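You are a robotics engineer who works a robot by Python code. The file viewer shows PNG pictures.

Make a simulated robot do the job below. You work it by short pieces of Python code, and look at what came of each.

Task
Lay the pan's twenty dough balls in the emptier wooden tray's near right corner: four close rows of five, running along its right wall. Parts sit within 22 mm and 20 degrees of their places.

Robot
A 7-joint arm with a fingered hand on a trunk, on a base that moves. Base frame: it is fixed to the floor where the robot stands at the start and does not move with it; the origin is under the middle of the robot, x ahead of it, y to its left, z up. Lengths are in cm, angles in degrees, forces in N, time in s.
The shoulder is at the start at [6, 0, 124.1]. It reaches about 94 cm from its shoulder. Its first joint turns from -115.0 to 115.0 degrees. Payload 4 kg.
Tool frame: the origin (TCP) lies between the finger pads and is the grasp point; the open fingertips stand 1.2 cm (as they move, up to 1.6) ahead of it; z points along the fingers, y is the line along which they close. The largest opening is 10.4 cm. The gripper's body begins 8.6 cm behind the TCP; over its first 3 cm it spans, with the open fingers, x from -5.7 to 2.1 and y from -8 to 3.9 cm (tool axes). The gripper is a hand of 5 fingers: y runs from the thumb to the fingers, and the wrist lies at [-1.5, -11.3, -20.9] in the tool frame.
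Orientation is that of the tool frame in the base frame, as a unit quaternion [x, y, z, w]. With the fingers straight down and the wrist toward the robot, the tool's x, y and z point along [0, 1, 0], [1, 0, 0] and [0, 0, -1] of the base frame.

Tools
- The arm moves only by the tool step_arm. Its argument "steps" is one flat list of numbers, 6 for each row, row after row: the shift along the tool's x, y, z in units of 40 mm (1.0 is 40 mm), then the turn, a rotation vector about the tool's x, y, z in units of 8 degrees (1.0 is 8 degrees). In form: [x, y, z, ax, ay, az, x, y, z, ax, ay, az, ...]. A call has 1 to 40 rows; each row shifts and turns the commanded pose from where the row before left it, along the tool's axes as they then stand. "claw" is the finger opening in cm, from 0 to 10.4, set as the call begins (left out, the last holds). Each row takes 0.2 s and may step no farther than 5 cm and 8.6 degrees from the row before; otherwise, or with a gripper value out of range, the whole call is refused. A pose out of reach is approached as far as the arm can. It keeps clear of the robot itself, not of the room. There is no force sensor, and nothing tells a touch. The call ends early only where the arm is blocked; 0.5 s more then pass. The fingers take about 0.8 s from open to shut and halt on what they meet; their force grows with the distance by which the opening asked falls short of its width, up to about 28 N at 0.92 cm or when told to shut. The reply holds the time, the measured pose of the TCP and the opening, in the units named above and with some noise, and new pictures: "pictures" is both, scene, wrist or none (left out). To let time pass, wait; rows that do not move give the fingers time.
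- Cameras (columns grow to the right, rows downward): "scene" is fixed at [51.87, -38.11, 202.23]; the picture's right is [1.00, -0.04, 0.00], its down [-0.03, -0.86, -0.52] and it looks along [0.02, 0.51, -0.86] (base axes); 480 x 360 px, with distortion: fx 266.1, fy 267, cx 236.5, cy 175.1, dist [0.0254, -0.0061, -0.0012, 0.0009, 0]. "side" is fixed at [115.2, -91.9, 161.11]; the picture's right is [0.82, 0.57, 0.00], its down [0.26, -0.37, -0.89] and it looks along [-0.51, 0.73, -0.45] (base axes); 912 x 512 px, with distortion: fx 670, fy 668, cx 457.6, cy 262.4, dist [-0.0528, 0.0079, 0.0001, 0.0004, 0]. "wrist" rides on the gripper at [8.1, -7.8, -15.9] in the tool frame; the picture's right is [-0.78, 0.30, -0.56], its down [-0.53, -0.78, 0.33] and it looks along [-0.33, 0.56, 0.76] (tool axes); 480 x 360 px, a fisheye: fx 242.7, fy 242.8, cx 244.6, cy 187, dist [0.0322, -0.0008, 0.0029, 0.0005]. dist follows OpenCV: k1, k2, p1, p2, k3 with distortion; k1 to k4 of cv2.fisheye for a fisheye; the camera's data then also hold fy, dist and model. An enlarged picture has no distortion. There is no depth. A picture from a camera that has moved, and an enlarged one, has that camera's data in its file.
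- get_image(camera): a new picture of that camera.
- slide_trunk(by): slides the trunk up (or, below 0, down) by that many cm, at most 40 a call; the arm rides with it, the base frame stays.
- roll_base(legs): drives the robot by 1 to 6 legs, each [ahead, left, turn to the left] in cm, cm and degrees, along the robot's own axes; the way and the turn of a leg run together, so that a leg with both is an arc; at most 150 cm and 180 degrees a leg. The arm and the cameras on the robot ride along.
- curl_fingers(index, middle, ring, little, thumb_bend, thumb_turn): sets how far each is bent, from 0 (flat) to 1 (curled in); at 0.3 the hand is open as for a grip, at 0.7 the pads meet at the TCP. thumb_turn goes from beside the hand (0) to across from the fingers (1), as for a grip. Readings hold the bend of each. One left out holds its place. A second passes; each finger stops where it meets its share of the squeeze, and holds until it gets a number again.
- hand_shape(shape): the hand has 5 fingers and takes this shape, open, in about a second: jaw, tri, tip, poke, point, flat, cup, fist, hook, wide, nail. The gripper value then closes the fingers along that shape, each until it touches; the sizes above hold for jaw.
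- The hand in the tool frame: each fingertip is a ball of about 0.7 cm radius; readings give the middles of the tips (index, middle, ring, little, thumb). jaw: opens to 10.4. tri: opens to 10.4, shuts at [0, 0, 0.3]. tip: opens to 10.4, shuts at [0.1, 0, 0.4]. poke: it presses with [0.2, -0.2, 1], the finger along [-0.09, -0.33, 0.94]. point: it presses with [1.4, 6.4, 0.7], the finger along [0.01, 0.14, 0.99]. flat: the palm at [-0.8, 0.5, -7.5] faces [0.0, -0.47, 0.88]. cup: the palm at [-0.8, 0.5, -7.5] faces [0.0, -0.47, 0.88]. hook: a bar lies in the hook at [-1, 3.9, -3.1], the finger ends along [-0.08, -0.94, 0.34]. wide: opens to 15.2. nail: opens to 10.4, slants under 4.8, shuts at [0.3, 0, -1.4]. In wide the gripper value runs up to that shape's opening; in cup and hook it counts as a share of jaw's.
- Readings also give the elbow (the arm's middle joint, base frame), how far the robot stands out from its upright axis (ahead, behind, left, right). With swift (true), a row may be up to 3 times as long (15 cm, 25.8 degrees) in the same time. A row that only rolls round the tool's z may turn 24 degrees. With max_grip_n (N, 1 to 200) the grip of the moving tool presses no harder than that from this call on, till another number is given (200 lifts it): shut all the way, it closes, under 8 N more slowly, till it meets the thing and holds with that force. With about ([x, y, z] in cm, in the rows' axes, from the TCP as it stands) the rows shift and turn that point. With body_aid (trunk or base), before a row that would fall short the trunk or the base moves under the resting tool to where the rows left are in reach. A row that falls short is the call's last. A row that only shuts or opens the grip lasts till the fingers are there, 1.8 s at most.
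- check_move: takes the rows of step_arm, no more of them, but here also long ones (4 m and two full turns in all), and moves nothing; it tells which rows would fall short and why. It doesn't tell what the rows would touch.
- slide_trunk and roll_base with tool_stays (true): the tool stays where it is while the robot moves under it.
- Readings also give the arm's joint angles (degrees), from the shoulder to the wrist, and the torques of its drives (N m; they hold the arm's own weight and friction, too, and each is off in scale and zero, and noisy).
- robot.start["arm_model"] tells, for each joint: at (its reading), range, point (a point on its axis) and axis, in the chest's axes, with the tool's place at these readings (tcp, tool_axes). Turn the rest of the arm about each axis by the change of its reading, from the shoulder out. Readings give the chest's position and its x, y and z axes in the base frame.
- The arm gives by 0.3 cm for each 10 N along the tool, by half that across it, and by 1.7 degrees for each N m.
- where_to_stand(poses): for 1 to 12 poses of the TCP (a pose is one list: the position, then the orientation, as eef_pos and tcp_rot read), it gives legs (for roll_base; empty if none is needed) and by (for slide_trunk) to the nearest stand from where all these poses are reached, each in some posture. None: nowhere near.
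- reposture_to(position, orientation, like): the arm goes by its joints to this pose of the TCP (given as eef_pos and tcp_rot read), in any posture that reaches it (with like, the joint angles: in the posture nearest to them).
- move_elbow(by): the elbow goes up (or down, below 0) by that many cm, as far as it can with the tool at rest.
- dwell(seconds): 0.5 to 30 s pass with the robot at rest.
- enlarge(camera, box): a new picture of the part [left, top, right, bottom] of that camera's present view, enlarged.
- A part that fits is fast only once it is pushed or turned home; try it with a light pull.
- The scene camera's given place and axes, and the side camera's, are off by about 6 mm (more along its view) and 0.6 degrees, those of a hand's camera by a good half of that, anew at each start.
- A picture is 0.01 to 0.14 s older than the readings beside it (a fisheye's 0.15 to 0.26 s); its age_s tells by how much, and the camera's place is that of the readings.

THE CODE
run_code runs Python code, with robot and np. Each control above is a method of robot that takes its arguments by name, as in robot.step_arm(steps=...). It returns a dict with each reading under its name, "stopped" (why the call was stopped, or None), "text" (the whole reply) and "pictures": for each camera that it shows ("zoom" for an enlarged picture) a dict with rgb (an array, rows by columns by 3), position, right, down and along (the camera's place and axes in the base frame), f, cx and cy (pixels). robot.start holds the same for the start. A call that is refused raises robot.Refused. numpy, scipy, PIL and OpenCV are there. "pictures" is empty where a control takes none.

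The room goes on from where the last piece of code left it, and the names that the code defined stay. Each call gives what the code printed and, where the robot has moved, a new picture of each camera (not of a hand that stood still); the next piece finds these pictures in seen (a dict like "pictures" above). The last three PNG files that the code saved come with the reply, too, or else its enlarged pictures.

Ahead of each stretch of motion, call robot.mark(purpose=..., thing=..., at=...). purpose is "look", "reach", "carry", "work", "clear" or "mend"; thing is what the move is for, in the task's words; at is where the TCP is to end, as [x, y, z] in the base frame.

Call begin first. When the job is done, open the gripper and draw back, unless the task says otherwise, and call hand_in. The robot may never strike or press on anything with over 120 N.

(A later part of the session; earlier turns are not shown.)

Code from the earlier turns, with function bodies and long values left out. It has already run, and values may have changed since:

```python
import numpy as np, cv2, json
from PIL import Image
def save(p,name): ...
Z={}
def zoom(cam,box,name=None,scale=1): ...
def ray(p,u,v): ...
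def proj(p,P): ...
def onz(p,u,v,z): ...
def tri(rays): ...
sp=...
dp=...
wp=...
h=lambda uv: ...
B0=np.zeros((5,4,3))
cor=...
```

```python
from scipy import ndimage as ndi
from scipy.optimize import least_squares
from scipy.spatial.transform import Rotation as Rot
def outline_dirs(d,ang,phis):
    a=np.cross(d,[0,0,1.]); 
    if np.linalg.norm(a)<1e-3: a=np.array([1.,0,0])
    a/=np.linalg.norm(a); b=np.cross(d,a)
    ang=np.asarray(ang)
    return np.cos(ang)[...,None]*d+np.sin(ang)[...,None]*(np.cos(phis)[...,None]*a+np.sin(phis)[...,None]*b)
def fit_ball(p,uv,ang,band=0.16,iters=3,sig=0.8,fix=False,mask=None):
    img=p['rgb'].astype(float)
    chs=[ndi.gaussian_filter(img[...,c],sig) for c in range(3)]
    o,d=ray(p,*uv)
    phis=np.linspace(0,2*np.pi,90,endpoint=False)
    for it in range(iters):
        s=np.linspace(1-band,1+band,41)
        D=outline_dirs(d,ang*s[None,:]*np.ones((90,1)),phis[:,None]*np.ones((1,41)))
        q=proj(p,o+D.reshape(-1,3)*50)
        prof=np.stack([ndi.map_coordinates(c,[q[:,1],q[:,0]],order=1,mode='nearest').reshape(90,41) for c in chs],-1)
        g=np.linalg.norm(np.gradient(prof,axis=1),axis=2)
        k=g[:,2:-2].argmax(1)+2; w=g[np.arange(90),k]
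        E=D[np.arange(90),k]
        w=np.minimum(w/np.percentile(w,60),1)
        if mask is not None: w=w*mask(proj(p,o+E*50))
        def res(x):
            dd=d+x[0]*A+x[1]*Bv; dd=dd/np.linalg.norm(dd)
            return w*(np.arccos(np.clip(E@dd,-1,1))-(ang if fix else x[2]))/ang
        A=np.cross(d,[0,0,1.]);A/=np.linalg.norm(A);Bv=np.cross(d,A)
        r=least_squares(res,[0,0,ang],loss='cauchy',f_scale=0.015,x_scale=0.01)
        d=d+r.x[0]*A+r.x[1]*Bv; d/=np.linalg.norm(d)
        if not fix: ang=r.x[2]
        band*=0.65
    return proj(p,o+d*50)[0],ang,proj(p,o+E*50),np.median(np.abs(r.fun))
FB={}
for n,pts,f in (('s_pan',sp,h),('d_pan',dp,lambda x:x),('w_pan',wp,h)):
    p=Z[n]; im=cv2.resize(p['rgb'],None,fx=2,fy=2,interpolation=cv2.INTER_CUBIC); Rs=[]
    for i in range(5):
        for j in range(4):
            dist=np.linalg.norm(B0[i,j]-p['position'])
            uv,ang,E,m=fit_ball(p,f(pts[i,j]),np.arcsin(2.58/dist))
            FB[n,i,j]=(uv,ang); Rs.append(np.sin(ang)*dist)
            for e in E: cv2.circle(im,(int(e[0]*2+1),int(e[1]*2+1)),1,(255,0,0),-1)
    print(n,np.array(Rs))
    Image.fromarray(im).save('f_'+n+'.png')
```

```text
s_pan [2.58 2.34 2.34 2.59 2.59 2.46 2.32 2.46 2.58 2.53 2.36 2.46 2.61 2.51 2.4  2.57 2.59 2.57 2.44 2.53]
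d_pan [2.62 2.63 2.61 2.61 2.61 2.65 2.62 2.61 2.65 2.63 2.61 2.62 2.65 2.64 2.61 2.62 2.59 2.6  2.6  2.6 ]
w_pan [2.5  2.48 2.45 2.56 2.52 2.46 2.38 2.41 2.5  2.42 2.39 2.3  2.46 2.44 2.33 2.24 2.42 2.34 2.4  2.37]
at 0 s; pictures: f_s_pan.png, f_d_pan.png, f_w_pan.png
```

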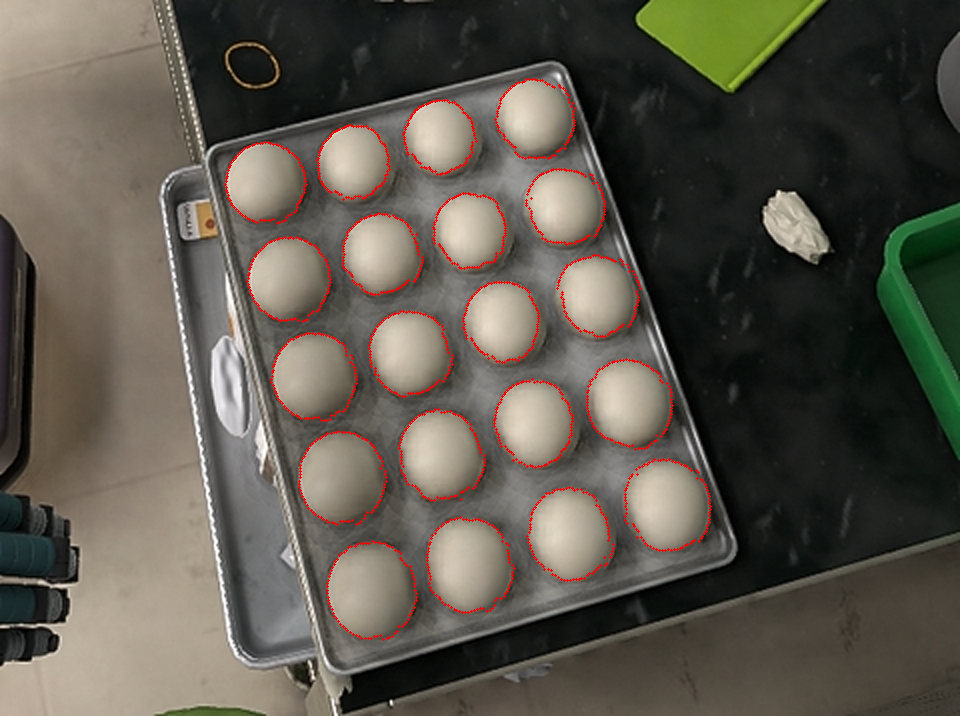

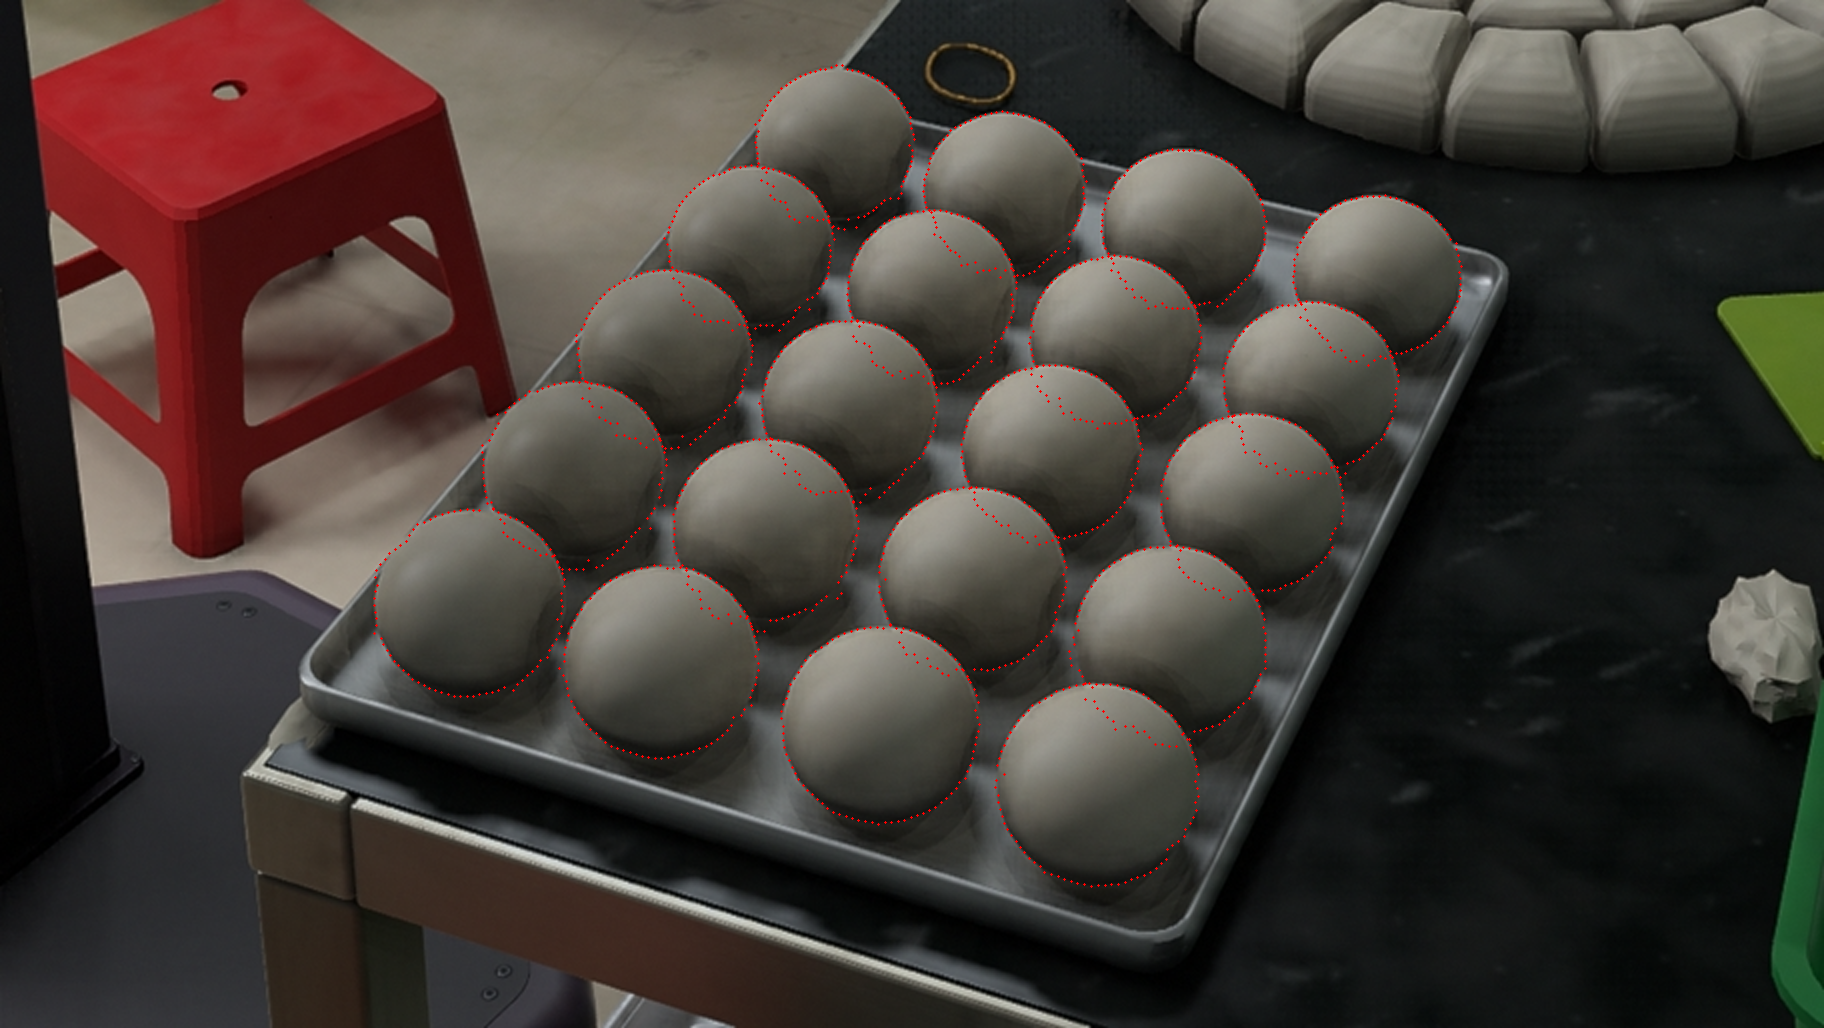

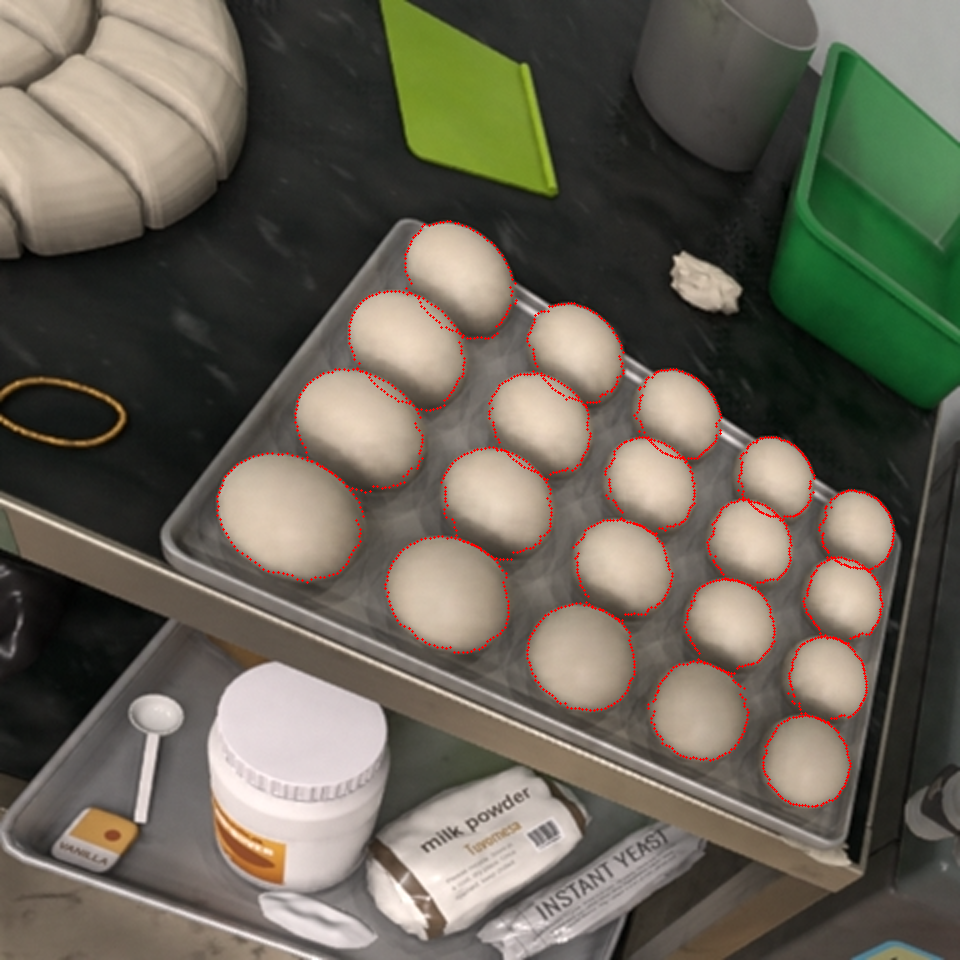

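```python
def corr(p,dx):
    q=dict(p); Rm=Rot.from_rotvec(np.radians(dx[3:6])).as_matrix()
    q['position']=np.array(p['position'])+dx[:3]
    for k in('right','down','along'): q[k]=Rm@np.array(p[k])
    return q
def corr_w(p,dx):
    # correction in the camera's own axes
    q=dict(p); M=np.stack([p['right'],p['down'],p['along']],1)
    q['position']=np.array(p['position'])+M@dx[:3]
    M2=M@Rot.from_rotvec(np.radians(dx[3:6])).as_matrix()
    q['right'],q['down'],q['along']=M2.T
    return q
def camof(n): return {'s':0,'d':1,'w':2}[n[0]]
obs=[] # (pic name, key, uv, sigma px)
for i in range(5):
    for j in range(4):
        obs.append(('s_pan',('b',i,j),h(sp[i,j]),0.7))
        obs.append(('d_pan',('b',i,j),FB['d_pan',i,j][0],0.8))
        obs.append(('w_pan',('b',i,j),h(wp[i,j]),1.0))
cor2=dict(cor); cor2.pop('NR_top'); cor2.pop('NR_bot')
for k,v in cor2.items():
    for n,uv in v: obs.append((n,k,np.array(uv,float),(1.0 if n[0]=='s' else 2.5)*(0.4 if k[:3]=='scr' else 1)*(2 if 'floor' in k or k=='red' else 1)))
obs.append(('s_far','FR_in_top',h((722,587)),1.0))
extra={'scraper':(('s_pan',h((730,91)),1.0),('w_pan',h((555,194)),1.5)),
 'band':(('s_pan',h((253,65)),0.7),('d_pan',(485.5,37.5),1.0),('w_pan',h((61,412)),1.5))}
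for k,v in extra.items():
    for n,uv,s in v: obs.append((n,k,np.array(uv,float),s))
def run_ba(obs,extra_res=None,verbose=True):
    keys=list(dict.fromkeys(o[1] for o in obs))
    P0=[]
    for k in keys:
        rs=[ray(Z[o[0]],*o[2]) for o in obs if o[1]==k]
        if len(rs)>1: P0.append(tri(rs)[0])
        else:
            o=[o for o in obs if o[1]==k][0]; P0.append(onz(Z[o[0]],*o[2],97 if isinstance(k,str) else 93))
    x0=np.concatenate([np.zeros(18),np.ravel(P0)])
    idx={k:i for i,k in enumerate(keys)}
    groups={}
    for o in obs: groups.setdefault(o[0],[]).append(o)
    def res(x):
        C=x[:18].reshape(3,6); P=x[18:].reshape(-1,3); out=[]
        for n,g in groups.items():
            c=camof(n); p=corr_w(Z[n],C[c]) if c==2 else corr(Z[n],C[c])
            q=proj(p,P[[idx[o[1]] for o in g]])
            out.append(((q-np.array([o[2] for o in g]))/np.array([o[3] for o in g])[:,None]).ravel())
        out.append((C/np.array([[.5]*3+[.4]*3,[.5]*3+[.4]*3,[.25]*3+[.25]*3])).ravel())
        zb=np.array([P[idx[k]][2] for k in keys if isinstance(k,tuple) and k[0]=='b']); out.append((zb-zb.mean())/0.03)
        G=lambda k:P[idx[k]]
        zt=np.array([G(k)[2] for k in keys if isinstance(k,str) and k.endswith('_top')]); out.append((zt-zt.mean())/0.05)
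        a=G('FL_in_top')-G('NL_in_top'); b=G('NL_in_top')-G('NR_in_top')
        out.append([a@b/np.linalg.norm(a)/0.1]); out.append((G('FR_in_top')-G('NR_in_top')-a)/0.1)
        out.append((G('scr1')-G('scr2'))[:2]/0.03)
        if extra_res: out.append(extra_res(G,C))
        return np.concatenate(out)
    r=least_squares(res,x0,loss='soft_l1')
    C=r.x[:18].reshape(3,6); P={k:r.x[18:].reshape(-1,3)[i] for k,i in idx.items()}
    cov=np.linalg.pinv(r.jac.T@r.jac); sd=np.sqrt(np.diag(cov))
    if verbose:
        print('cost',r.cost,'n',len(r.fun)); print(C); print(sd[:18].reshape(3,6))
        for k in keys:
            if isinstance(k,str) or k[1:] in((0,0),(4,3),(0,3),(4,0)): print(k,P[k],sd[18:].reshape(-1,3)[idx[k]])
    return C,P
C,PT=run_ba(obs)
```

```text
cost 9.129327244337167 n 226
[[ 0.05 -0.35  0.29 -0.53 -0.07 -0.33]
 [-0.05  0.41  0.07  0.14 -0.15 -0.23]
 [-0.04  0.03  0.06 -0.11 -0.21 -0.15]]
[[0.33 0.35 0.4  0.15 0.15 0.22]
 [0.42 0.49 0.35 0.11 0.1  0.22]
 [0.24 0.23 0.23 0.2  0.25 0.21]]
('b', 0, 0) [52.1  -5.54 92.43] [0.27 0.34 0.4 ]
('b', 0, 3) [70.59 -1.9  92.43] [0.3  0.36 0.4 ]
('b', 4, 0) [ 57.49 -30.25  92.43] [0.25 0.29 0.4 ]
('b', 4, 3) [ 75.69 -26.37  92.42] [0.28 0.31 0.4 ]
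NL_top [ -2.86 102.39  98.15] [0.71 1.1  0.5 ]
NL_in_top [ -0.53 100.66  98.14] [0.67 1.06 0.5 ]
NR_in_top [ 8.96 55.73 98.14] [0.53 0.73 0.5 ]
NL_floor [ -0.16 100.74  91.78] [0.88 1.53 0.86]
scr1 [ 8.49 53.29 96.37] [0.5  0.71 0.48]
scr2 [ 8.48 53.3  92.55] [0.5  0.71 0.49]
FL_top [ 93.66 122.81  98.15] [0.73 1.16 0.5 ]
FL_in_top [ 92.02 120.25  98.14] [0.72 1.13 0.5 ]
FL_floor [ 91.91 120.12  91.79] [0.74 1.37 0.7 ]
red [ 68.35 112.24  91.38] [0.67 1.33 0.72]
tabFL [ 95.43 136.49  90.33] [0.78 1.3  0.6 ]
FR_in_top [101.5   75.31  98.14] [0.61 0.81 0.5 ]
scraper [84.74  0.06 90.3 ] [0.4  0.43 0.58]
band [51.55  3.39 90.43] [0.29 0.38 0.44]
at 0 s; pictures: none, as the robot has not moved
```

```python
def cam(n,p=None):
    c=camof(n); p=Z[n] if p is None else p
    return corr_w(p,C[2]) if c==2 else corr(p,C[c])
O=PT['NR_in_top'].copy(); ex=PT['FL_in_top']-PT['NL_in_top']; ex[2]=0; ex/=np.linalg.norm(ex); ey=np.array([-ex[1],ex[0],0])
print('heading',np.degrees(np.arctan2(ex[1],ex[0])))
p=cam('s_balls')
tl=lambda P:np.array([(P-O)@ex,(P-O)@ey,P[2]])
im=cv2.resize(p['rgb'],None,fx=3,fy=3,interpolation=cv2.INTER_CUBIC)
for uv in [(284,473),(404,447),(525,429),(642,404)]:
    uv=h(uv); 
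    m=lambda q:(q[:,1]<(510-0.1835*q[:,0]*2-6)/2).astype(float)
    c,ang,E,e=fit_ball(p,uv,2.6/153,fix=True,mask=m)
    print(c*2,[tl(onz(p,*c,z)) for z in (93.2,93.6)],e)
    for q in E: cv2.circle(im,(int(q[0]*3+1),int(q[1]*3+1)),1,(255,0,0),-1)
Image.fromarray(im).save('f.png')
# full tray
p=cam('s_full')
zoom('side',[485,75,770,160],'d_full')
zoom('scene',[100,0,180,52],'s_full2',2)
```

```text
heading 11.949726408390076
[285.55 477.08] [array([42.18,  3.37, 93.2 ]), array([42.11,  2.98, 93.6 ])] 0.0
[405.96 451.39] [array([47.97,  3.56, 93.2 ]), array([47.88,  3.18, 93.6 ])] 0.0
[527.86 433.82] [array([53.76,  3.24, 93.2 ]), array([53.65,  2.86, 93.6 ])] 0.0
[643.74 409.3 ] [array([59.45,  3.41, 93.2 ]), array([59.32,  3.03, 93.6 ])] 0.0
at 0 s; pictures: f.png, d_full.png, s_full2.png
```

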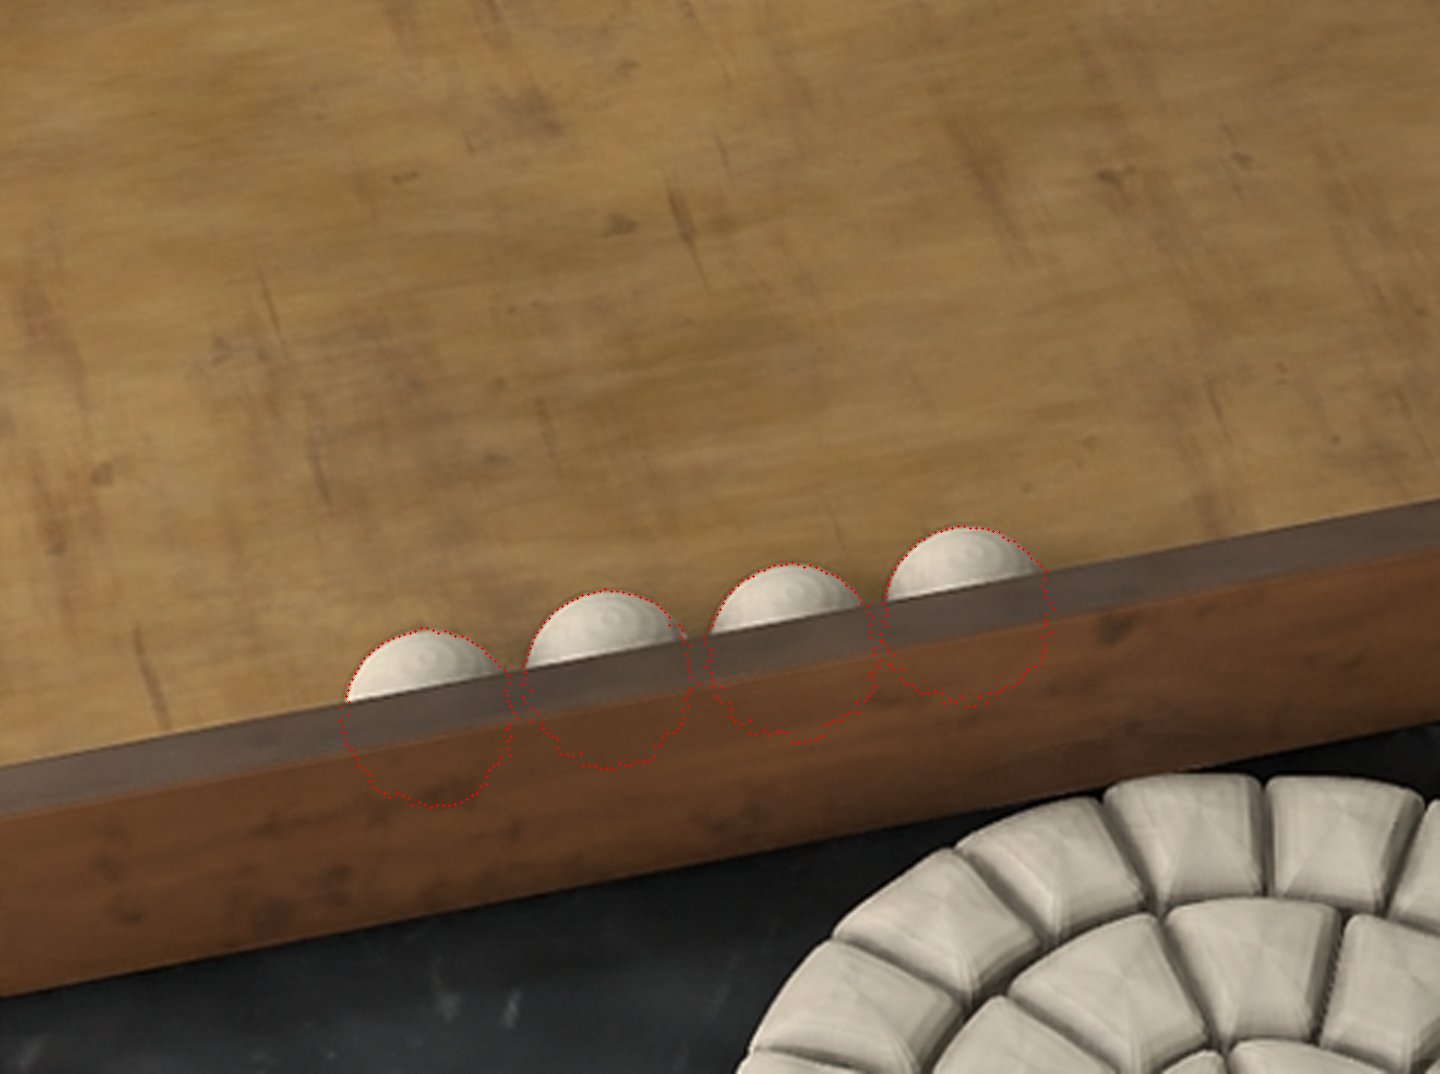

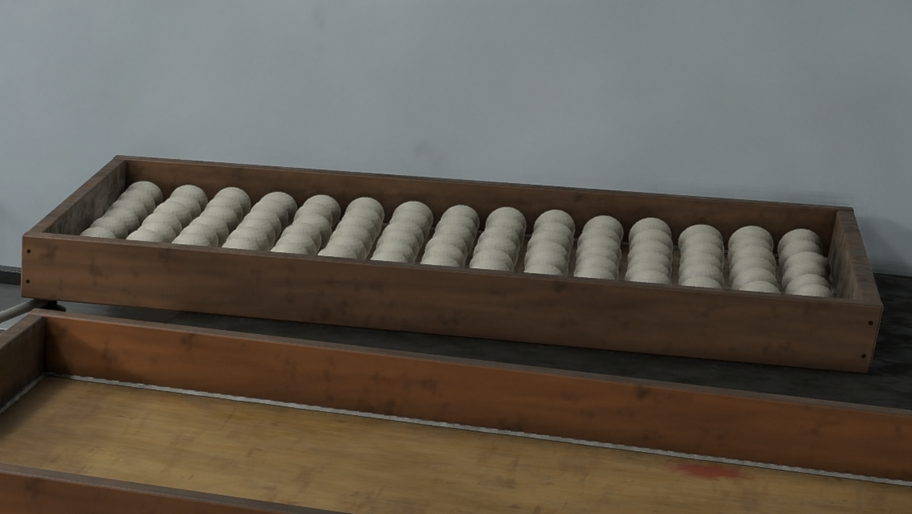

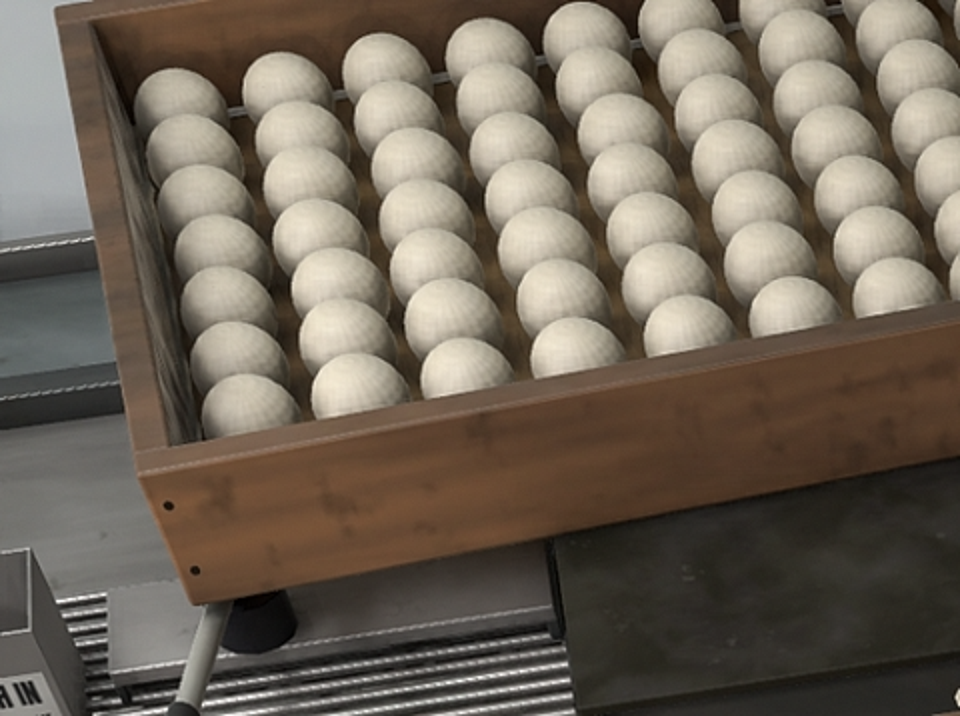

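```python
AM=robot.start['arm_model']
q0=np.array(AM['at']); AP=np.array(AM['point']); AX=np.array(AM['axis']); AX/=np.linalg.norm(AX,axis=1)[:,None]
RNG=np.array(AM['range']); T0=np.array(AM['tcp']); R0=np.array(AM['tool_axes']).T
def fk(q):
    Rm=np.eye(3); t=np.zeros(3); pts=[];axs=[]
    for i in range(7):
        pts.append(Rm@AP[i]+t); axs.append(Rm@AX[i])
        Ri=Rot.from_rotvec(AX[i]*np.radians(q[i]-q0[i])).as_matrix()
        t=t+Rm@(AP[i]-Ri@AP[i]); Rm=Rm@Ri
    return Rm@T0+t,Rm@R0,np.array(pts),np.array(axs)
def ik(P,Rm,q,n=30):
    q=q.copy()
    for _ in range(n):
        p,r,pts,axs=fk(q)
        e=np.concatenate([(P-p)/30,Rot.from_matrix(Rm@r.T).as_rotvec()])
        if np.linalg.norm(e)<1e-4: break
        J=np.vstack([np.cross(axs,p-pts).T/30,axs.T])
        dq=J.T@np.linalg.solve(J@J.T+1e-4*np.eye(6),e)
        q=np.clip(q+np.degrees(dq)*min(1,0.3/np.abs(dq).max()),RNG[:,0],RNG[:,1])
    return q,np.linalg.norm(e)
def Rtool(head,tilt=0,roll=0):
    a=np.radians(head); y=np.array([np.cos(a),np.sin(a),0]); z=np.array([0,0,-1.]); x=np.cross(y,z)
    return np.stack([x,y,z],1)@Rot.from_euler('x',tilt,degrees=True).as_matrix()@Rot.from_euler('y',roll,degrees=True).as_matrix()
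print(Rtool(0,10)@np.array([-1.5,-11.3,-20.9]))
PB=np.array([[PT[('b',i,j)] for j in range(4)] for i in range(5)])
TP=lambda a,b,z:np.array([*(O+ex*a+ey*b)[:2],z])
def simpath(base,dz,poses):
    Rb=Rot.from_euler('z',base[2],degrees=True).as_matrix(); tb=np.array([base[0],base[1],124.1+dz])
    q=q0.copy(); p,r,_,_=fk(q); p=Rb@p+tb; r=Rb@r; out=[]
    for P,Rm in poses:
        rv=Rot.from_matrix(Rm@r.T).as_rotvec(); n=int(max(np.linalg.norm(P-p)/4,np.degrees(np.linalg.norm(rv))/7))+1; mx=0
        for s in np.linspace(0,1,n+1)[1:]:
            qn,e=ik(Rb.T@(p+(P-p)*s-tb),Rb.T@Rot.from_rotvec(rv*s).as_matrix()@r,q); mx=max(mx,np.abs(qn-q).max()); q=qn
        p,r=P,Rm; out.append((q.copy(),e,mx))
    return out
up=np.array([0,0,12.])
poses=[]
for b,t in (((4,3),(3.3,3.3)),((4,0),(26.4,3.3)),((0,3),(3.3,20.6)),((0,0),(26.4,20.6))):
    poses+=[(PB[b]+up,Rtool(-33,8)),(PB[b],Rtool(-33,8)),(PB[b]+up,Rtool(-33,8)),(TP(*t,106),Rtool(57,8)),(TP(*t,94),Rtool(57,8)),(TP(*t,106),Rtool(57,8))]
for base,dz in (((5,11,0),0),((4,8,30),0),((4,8,30),-12)):
    print(base,dz)
    for k,(q,e,mx) in enumerate(simpath(base,dz,poses)):
        if k%3!=2: print(np.round(q),round(e,3),round(mx,1))
P12=[[*map(float,P),*map(float,Rot.from_matrix(Rm).as_quat())] for P,Rm in poses[1::3]]
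print(robot.where_to_stand(poses=P12)['text'])
```

```text
[-7.5  -1.5  22.54]
(5, 11, 0) 0
[ 26.  70. -15.  37.  17.  45.  -3.] 0.0 15.6
[ 27.  82. -14.  33.  17.  37.  -4.] 0.0 3.5
[-109.   31.  -19.  108.  -22.   20.   57.] 0.0 29.2
[-112.   50.  -24.  107.  -24.    4.   67.] 0.037 5.1
[-112.  -18. -147.   91. -164.  -22.  170.] 1.091 22.4
[-112.  -18. -147.  101. -164.   -1.  152.] 1.345 10.9
[-112.   -9. -105.  142.  149.  -26.  172.] 1.881 163.8
[-112.  -16. -137.  152.  103.  -11.  172.] 2.204 20.2
[ -0.  49. -17.  76. 164. -33. 172.] 0.864 7.3
[  0.  62. -17.  75. 164. -20. 172.] 0.934 3.6
[-106.   59.  -24.   52.  164.  -55.  172.] 1.118 9.4
[-106.   71.  -24.   51.  164.  -45.  172.] 1.221 3.2
[ 11.  28. -13. 116. 164.  -9. 172.] 0.64 18.3
[ 15.  47.  -8. 116. 164.  11. 172.] 0.658 5.3
[-77.  66.  -5.  38. 164. -50. 172.] 0.675 12.0
[-77.  78.  -7.  36. 164. -41. 172.] 0.735 3.3
(4, 8, 30) 0
[ 55.  75. -21.  28.  22.  50.  -3.] 0.0 19.0
[ 56.  87. -21.  23.  23.  42.  -2.] 0.0 3.8
[-103.   44.  -55.  108.   47.   24.   -3.] 0.0 23.2
[-86.  52. -30. 107.  59.   5. -14.] 0.0 7.2
[  46.   60.  -48.   75. -111.  -43.  130.] 0.0 57.0
[  51.   70.  -39.   73. -101.  -33.  119.] 0.0 2.9
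[ -60.   48.  -39.   87. -131.  -30.  153.] 0.0 8.7
[ -51.   59.  -25.   86. -122.  -15.  142.] 0.0 3.9
[   8.   64.  -58.   78. -119.  -40.  168.] 0.0 6.5
[  12.   74.  -49.   76. -111.  -29.  163.] 0.0 3.0
[-98.  89. -96.  68. -90. -67. 172.] 0.205 8.2
[-98.  95. -84.  67. -90. -54. 172.] 0.221 3.5
[ -7.  82. -90. 115. -75. -66. 130.] 0.0 9.1
[ -5.  93. -75. 113. -57. -59. 125.] 0.0 4.5
[-65.  86. -91.  42. -89. -64. 172.] 0.054 12.9
[-64.  95. -85.  41. -88. -54. 172.] 0.059 2.7
(4, 8, 30) -12
[ 58.  71. -15.  14.  14.  66.   1.] 0.0 26.1
[ 57.  74. -15.  28.  15.  50.  -1.] 0.0 6.3
[-13.  30.  63. 102. -60.  54.  74.] 0.0 24.9
[-23.  41.  49. 108. -79.  45.  93.] 0.0 5.3
[ 48.  48. -47.  70.  52.  51. -38.] 0.0 27.8
[ 51.  56. -39.  75.  60.  38. -47.] 0.0 3.4
[-43.  32. -13.  81.   5.  38.   4.] 0.0 8.0
[-42.  42. -11.  87.   7.  23.   3.] 0.0 4.2
[ 17.  44. -39.  73.  23.  44.   9.] 0.0 6.6
[ 20.  53. -34.  78.  28.  30.   6.] 0.0 3.8
[-73.  45. -17.  62.  -6.  52.  39.] 0.0 8.5
[-74.  53. -17.  68.  -7.  37.  44.] 0.0 3.8
[ -89.  -18. -132.  110.  -40.   34.   44.] 0.04 18.3
[-104.  -18. -147.  117.  -74.   21.   78.] 0.408 14.0
[-112.  -18.  -94.  108.  -58.   96.  105.] 2.865 14.7
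[-112.  -18. -102.  118.  -34.  115.  172.] 3.936 46.7
legs: [[22.5, 15.0, 0.0]]
by: 0.0
at 0 s; pictures: scene, wrist, side
```

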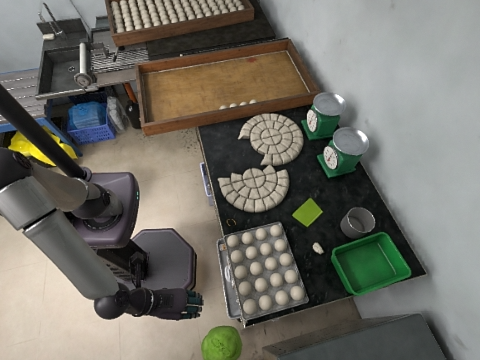

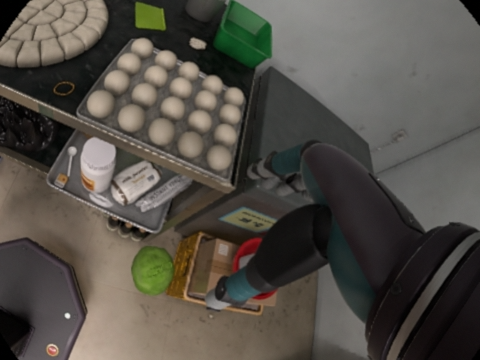

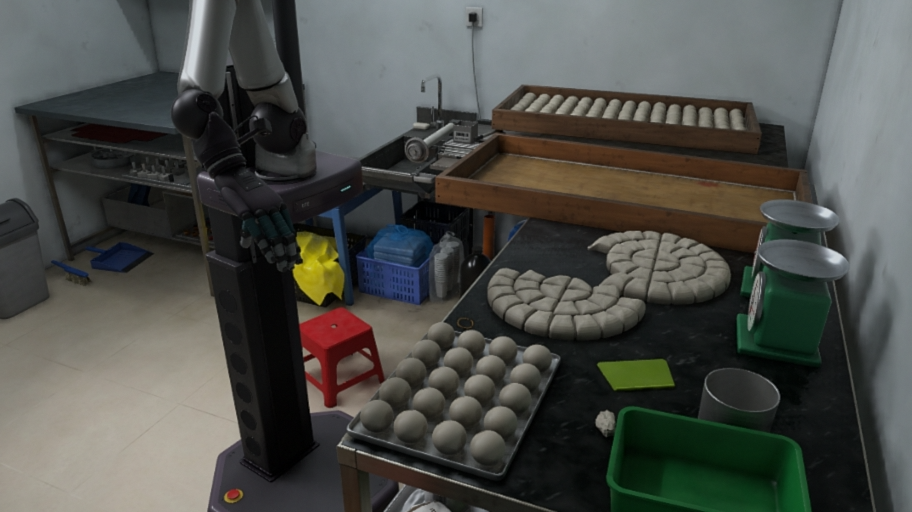

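```python
S0=robot.start['pictures']
sc=corr(S0['scene'],C[0]); wr=corr_w(S0['wrist'],C[2]); sd_=corr(S0['side'],C[1])
print('sandals',onz(wr,125,232,2),'green',onz(wr,153,270,15))
print('base corner',onz(sc,195,251,20),onz(sc,194,289,20),onz(sc,172,229,20))
print('chest',onz(sc,140,186,110),onz(sc,127,243,110),onz(sc,131,173,110))
print('table edge',onz(sc,197,129,90.2),onz(sc,222,228,90.2),onz(sc,244,327,90.2))
print('lower pan',onz(sc,217,241,65),onz(sc,228,316,65), 'thing',onz(sc,201,165,60),onz(sc,207,195,60))
def arcposes(P0,h0,P1,h1,cen,n,tilt=8):
    out=[]
    a0=np.arctan2(*(P0[:2]-cen)[::-1]);a1=np.arctan2(*(P1[:2]-cen)[::-1]);r0=np.linalg.norm(P0[:2]-cen);r1=np.linalg.norm(P1[:2]-cen)
    for s in np.linspace(0,1,n+1)[1:]:
        a=a0+(a1-a0)*s;r=r0+(r1-r0)*s
        out.append((np.array([cen[0]+r*np.cos(a),cen[1]+r*np.sin(a),P0[2]+(P1[2]-P0[2])*s]),Rtool(h0+(h1-h0)*s,tilt)))
    return out
def test(base,dz,tilt):
    cen=np.array(base[:2])+6*np.array([np.cos(np.radians(base[2])),np.sin(np.radians(base[2]))])
    poses=[];tags=[];last=None
    order=[(i,j) for j in (3,2,1,0) for i in (4,3,2,1,0)]
    for k,b in enumerate(order):
        t=(3.3+5.75*(k%5),3.3+5.75*(k//5))
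        if last is not None: poses+=arcposes(last,57,PB[b]+up,-33,cen,10,tilt)
        poses+=[(PB[b]+up,Rtool(-33,tilt)),(PB[b]+[0,0,1],Rtool(-33,tilt))]; tags.append(len(poses)-1)
        poses+=[(PB[b]+up,Rtool(-33,tilt))]+arcposes(PB[b]+up,-33,TP(*t,105),57,cen,10,tilt)+[(TP(*t,94.5),Rtool(57,tilt))]; tags.append(len(poses)-1)
        last=TP(*t,105); poses.append((last,Rtool(57,tilt)))
    o=simpath(base,dz,poses)
    Q=np.array([x[0] for x in o]); print(base,dz,tilt,'min',Q.min(0).round(),'max',Q.max(0).round(),'err',max(x[1] for x in o).round(3),'step',max(x[2] for x in o[1:]).round())
for base,dz in (((6,6,35),0),((6,6,35),-10),((6,6,35),-20),((8,8,35),-15),((8,6,40),-15)):
    test(base,dz,8)
```

```text
sandals [ 54.16 -23.91   2.  ] green [ 42.19 -43.37  15.  ]
base corner [25.99 10.29 20.  ] [ 26.26 -13.54  20.  ] [ 9.11 26.48 20.  ]
chest [ 16.29  12.53 110.  ] [ 14.97  -9.92 110.  ] [ 11.85  18.65 110.  ]
table edge [34.65 57.42 90.2 ] [47.41  1.03 90.2 ] [ 54.89 -36.68  90.2 ]
lower pan [43.68  2.96 65.  ] [ 48.52 -31.68  65.  ] thing [33.48 53.66 60.  ] [37.58 32.35 60.  ]
(6, 6, 35) 0 8 min [-83.  29. -32.  36.   3. -13. -43.] max [ 74.  80.   3. 119.  43.  48.  39.] err 0.0 step 14.0
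(6, 6, 35) -10 8 min [-72.  17. -48.  31. -23.   6. -34.] max [ 70.  70.  -4. 119.  35.  58.  58.] err 0.0 step 10.0
(6, 6, 35) -20 8 min [-65.   6. -46.   2. -31.  22. -27.] max [ 67.  70.   6. 116.  27.  82.  59.] err 0.048 step 18.0
(8, 8, 35) -15 8 min [-71.   9. -53.  32. -35.  14. -36.] max [ 71.  64.   1. 120.  35.  61.  68.] err 0.0 step 9.0
(8, 6, 40) -15 8 min [-65.   9. -56.  29. -31.  13. -35.] max [ 74.  64.  -0. 121.  35.  64.  64.] err 0.0 step 9.0
at 0 s; pictures: none, as the robot has not moved
```

```python
def show(r,keys=('clock','eef_pos','tcp_rot','finger_gap','fingertips','bend','joint angles','robot x, y, heading','chest position','stopped')):
    for k in keys: print(k,r.get(k))
robot.mark(purpose='reach',thing='dough ball in the pan',at=[75.7,-26.4,93.4])
r=robot.roll_base(legs=[[10,5.5,35]]); show(r)
r=robot.hand_shape(shape='tri'); show(r)
LAST=r
```

```text
clock 2.2
eef_pos [53.76, 3.48, 114.57]
tcp_rot [0.468, 0.883, -0.001, 0.0]
finger_gap 10.38
fingertips [[0.58, 5.84, 0.36], [-1.01, 5.9, 0.4], [-2.83, 5.81, 0.0], [-4.3, 5.7, -1.91], [-0.01, -5.93, 0.24]]
bend [0.3, 0.3, 0.3, 0.3, 0.3, 0.97]
joint angles [84.2, 16.3, 27.8, 115.2, 41.2, 37.1, -89.3]
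robot x, y, heading [8.05, 8.07, 34.2]
chest position [8.03, 7.92, 124.12]
stopped None
clock 3.1
eef_pos [53.8, 3.64, 114.67]
tcp_rot [0.468, 0.883, -0.001, 0.0]
finger_gap 10.2
fingertips [[0.8, 5.78, 0.26], [-0.92, 5.9, 0.38], [-2.48, -0.68, -5.19], [-3.62, -0.89, -5.62], [-0.01, -5.93, 0.24]]
bend [0.31, 0.3, 0.93, 0.92, 0.3, 0.97]
joint angles [84.2, 16.3, 27.8, 115.2, 41.3, 37.2, -89.3]
robot x, y, heading [8.06, 8.07, 34.2]
chest position [8.04, 7.96, 124.12]
stopped None
at 3 s; pictures: scene, wrist, side
```

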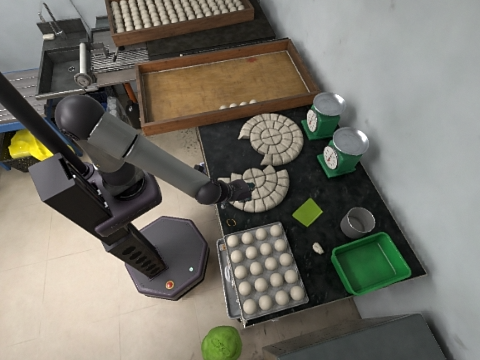

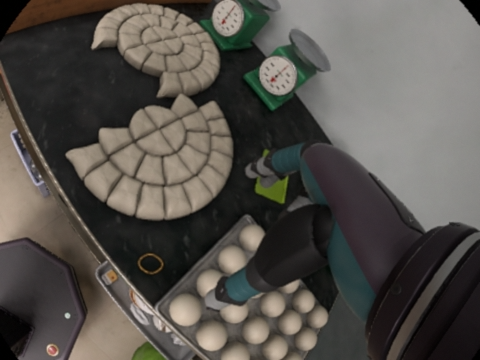

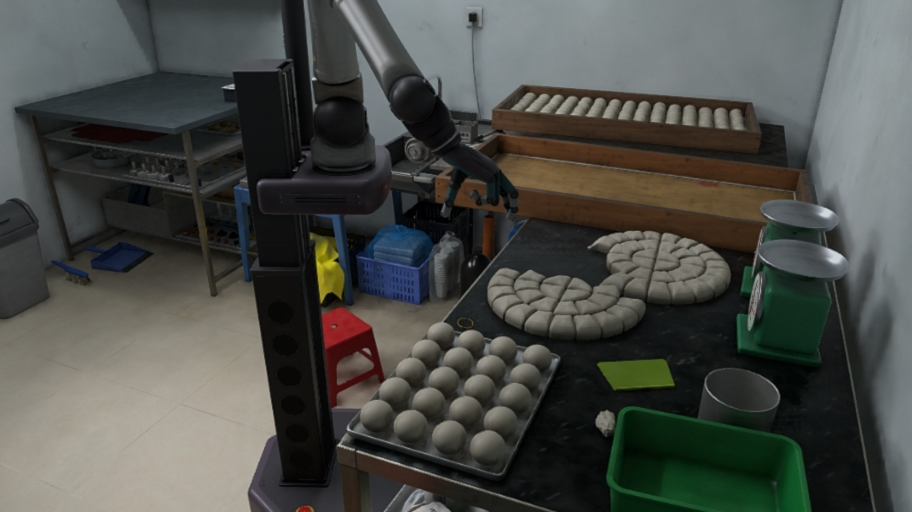

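```python
def pose(r): return np.array(r['eef_pos'],float),Rot.from_quat(r['tcp_rot']).as_matrix()
def tips(r):
    P,Rm=pose(r); return P+np.array(r['fingertips'])@Rm.T
def overlay(n,pts,scale=2,name='o.png',rad=0.7,color=(255,0,0),p=None):
    p=cam(n) if p is None else p
    im=cv2.resize(p['rgb'],None,fx=scale,fy=scale,interpolation=cv2.INTER_CUBIC)
    im=np.ascontiguousarray((255*(im/255.)**0.65).astype(np.uint8))
    for P in pts:
        d=P-p['position']; L=np.linalg.norm(d)
        D=outline_dirs(d/L,np.full(40,np.arcsin(rad/L)),np.linspace(0,2*np.pi,40))
        q=(proj(p,p['position']+D*50)+0.5)*scale-0.5
        cv2.polylines(im,[np.round(q*16).astype(np.int32)],True,color,1,cv2.LINE_AA,4)
    Image.fromarray(im).save(name)
zoom('side',[405,150,557,235],'d_h2'); zoom('scene',[195,160,275,220],'s_h2'); zoom('wrist',[130,130,350,360],'w_2')
R2=LAST
overlay('d_h2',tips(R2),1,'o1.png'); overlay('s_h2',tips(R2),2,'o2.png'); overlay('w_2',tips(R2),2,'o3.png')
import os
for f in ('d_h2.png','s_h2.png','w_2.png'): os.remove(f)
```

```text
at 3 s; pictures: o1.png, o2.png, o3.png
```

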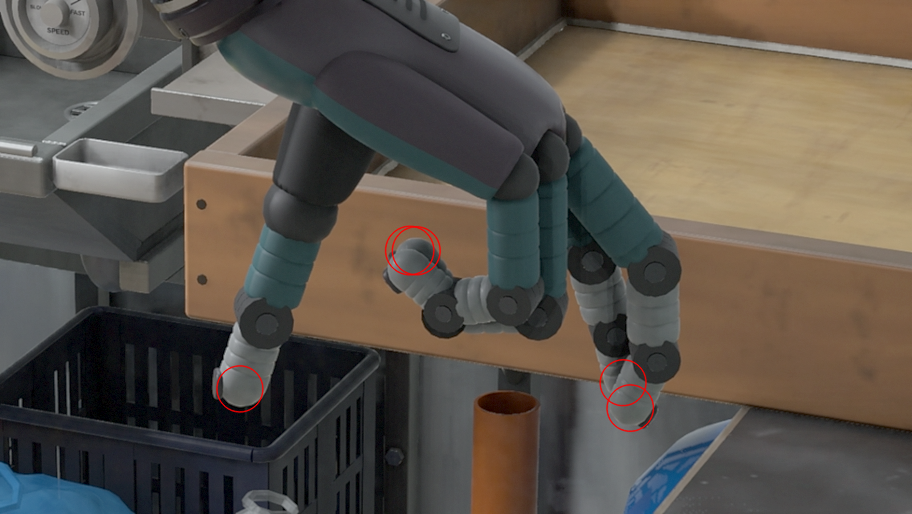

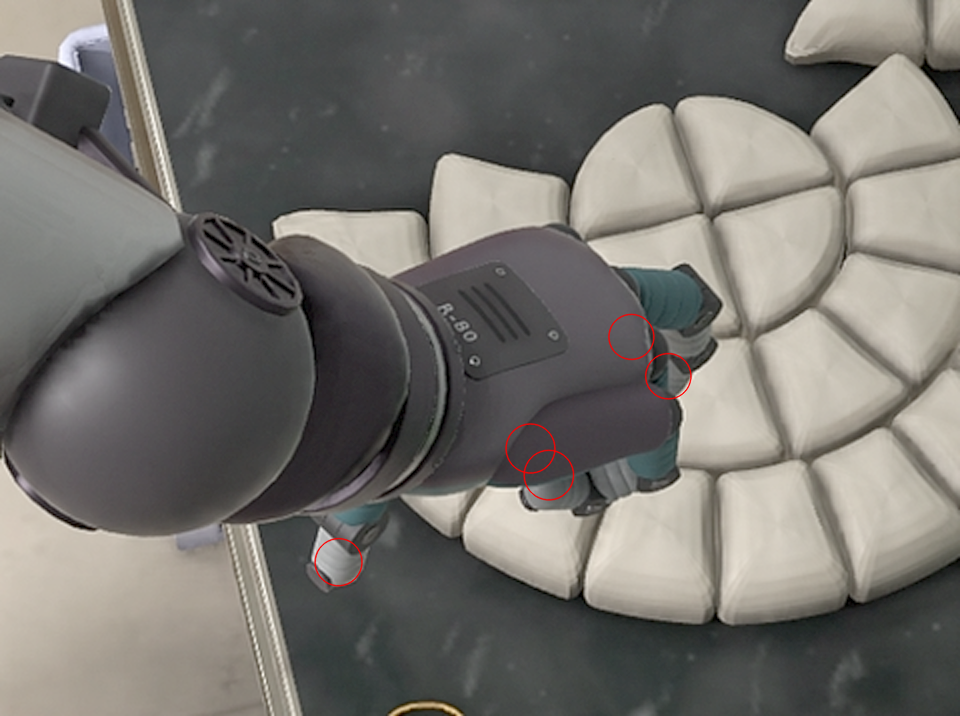

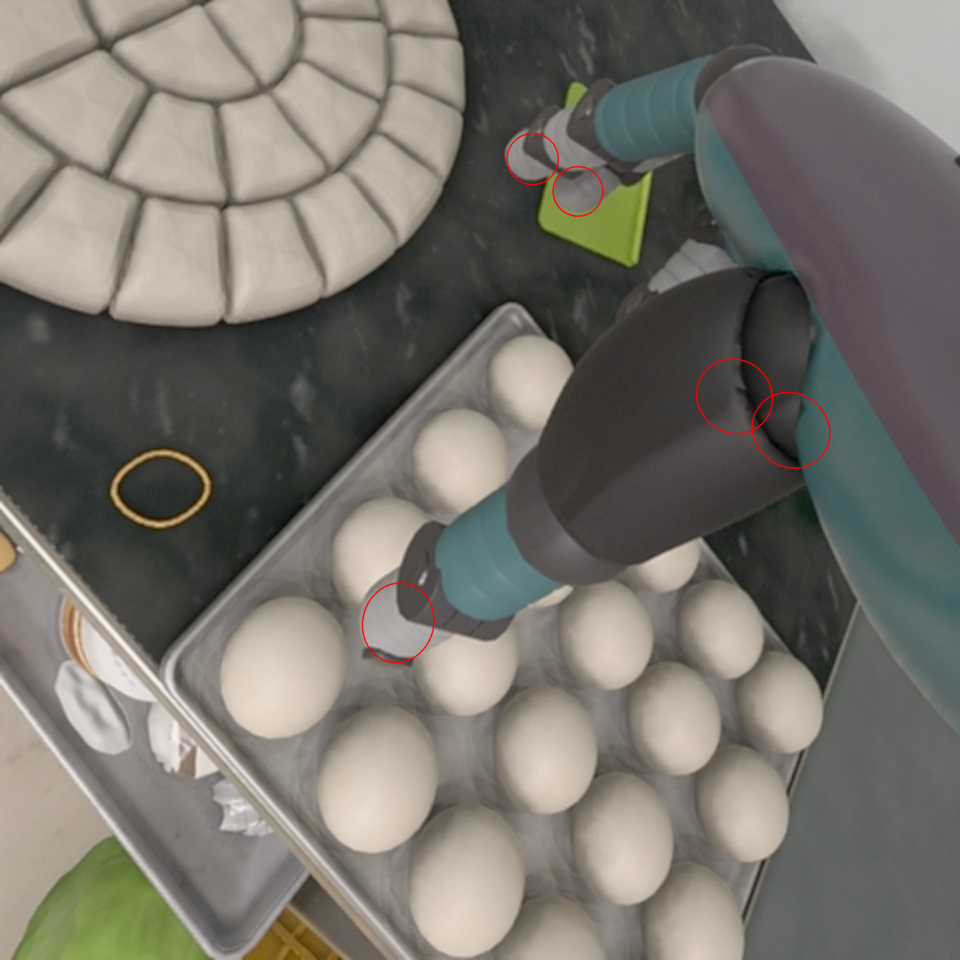

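```python
w2={(0,0):(283,667),(1,0):(378,778),(2,0):(467,880),(2,1):(546,749),(3,1):(622,837),(2,2):(606,635),(3,2):(674,718),(4,2):(742,803),(3,3):(720,628),(4,3):(779,702)}
for b,uv in w2.items():
    print(b,(proj(cam('w_2'),PB[b])[0]+.5)*2-.5,uv); obs.append(('w_2',('b',*b),h(uv),1.0))
obs.append(('w_2','band',h((160.5,488)),1.0)); obs.append(('w_2','scraper',h((636,265)),1.5))
# known points (fingertips)
KN=[('d_h2',tips(R2)[4],(242,386),2.5),('d_h2',tips(R2)[1],(632,407),2.5),('d_h2',tips(R2)[3],(413,254),3),('s_h2',tips(R2)[4],h((331,566)),2),
    ('w_2',tips(R2)[4],h((396,619)),2),('w_2',tips(R2)[0],h((531,153)),1.5),('w_2',tips(R2)[1],h((578,189)),1.5)]
def extra_res(G,Cc):
    out=[]
    for n,P,uv,s in KN:
        c=camof(n); p=corr_w(Z[n],Cc[c]) if c==2 else corr(Z[n],Cc[c])
        out.append((proj(p,P)[0]-uv)/s)
    return np.concatenate(out)
C,PT=run_ba(obs,extra_res)
PB=np.array([[PT[('b',i,j)] for j in range(4)] for i in range(5)])
def plane(n,a,b):
    o,d1=ray(cam(n),*a);_,d2=ray(cam(n),*b); nn=np.cross(d1,d2); return o,nn
def hit(n,uv,pl):
    o,d=ray(cam(n),*uv); return o+d*((pl[0]-o)@pl[1])/(d@pl[1])
pl=plane('s_pan',h((355,668)),h((720,562)))
print('rim',hit('d_b2',(60,237),pl),hit('d_b2',(740,446),pl))
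print('rim bottom',hit('d_b2',(740,475),pl))
```

```text
(0, 0) [284.47 665.18] (283, 667)
(1, 0) [377.1  776.02] (378, 778)
(2, 0) [465.99 877.93] (467, 880)
(2, 1) [545.4  747.87] (546, 749)
(3, 1) [621.81 836.52] (622, 837)
(2, 2) [605.53 633.67] (606, 635)
(3, 2) [673.39 717.19] (674, 718)
(4, 2) [741.38 802.25] (742, 803)
(3, 3) [720.23 628.98] (720, 628)
(4, 3) [779.53 701.53] (779, 702)
cost 14.965956574656769 n 264
[[ 0.12 -0.38  0.39 -0.55 -0.03 -0.27]
 [-0.01  0.38  0.12  0.13 -0.17 -0.18]
 [-0.02  0.14  0.1  -0.03 -0.2  -0.13]]
[[0.29 0.28 0.29 0.14 0.14 0.14]
 [0.27 0.28 0.27 0.11 0.1  0.13]
 [0.07 0.08 0.07 0.12 0.15 0.06]]
('b', 0, 0) [52.06 -5.6  92.42] [0.07 0.08 0.08]
('b', 0, 3) [70.56 -1.94 92.42] [0.09 0.11 0.09]
('b', 4, 0) [ 57.48 -30.31  92.42] [0.11 0.11 0.09]
('b', 4, 3) [ 75.68 -26.41  92.42] [0.11 0.12 0.09]
NL_top [ -3.06 102.43  98.09] [0.42 0.63 0.3 ]
NL_in_top [ -0.73 100.69  98.08] [0.38 0.58 0.29]
NR_in_top [ 8.81 55.74 98.09] [0.29 0.37 0.29]
NL_floor [ -0.39 100.83  91.68] [0.67 1.23 0.73]
scr1 [ 8.33 53.32 96.29] [0.25 0.32 0.24]
scr2 [ 8.32 53.32 92.47] [0.25 0.32 0.25]
FL_top [ 93.53 122.89  98.09] [0.32 0.68 0.29]
FL_in_top [ 91.9  120.35  98.08] [0.32 0.65 0.29]
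FL_floor [ 91.78 120.16  91.76] [0.36 1.03 0.56]
red [ 68.22 112.28  91.34] [0.35 1.   0.58]
tabFL [ 95.29 136.53  90.29] [0.36 0.85 0.42]
FR_in_top [101.43  75.38  98.08] [0.26 0.45 0.29]
scraper [84.7   0.   90.45] [0.22 0.17 0.32]
band [51.48  3.4  90.35] [0.08 0.09 0.13]
rim [ 57.43 -34.09  91.44] [ 77.94 -29.75  91.39]
rim bottom [ 77.95 -29.72  90.33]
at 3 s; pictures: none, as the robot has not moved
```

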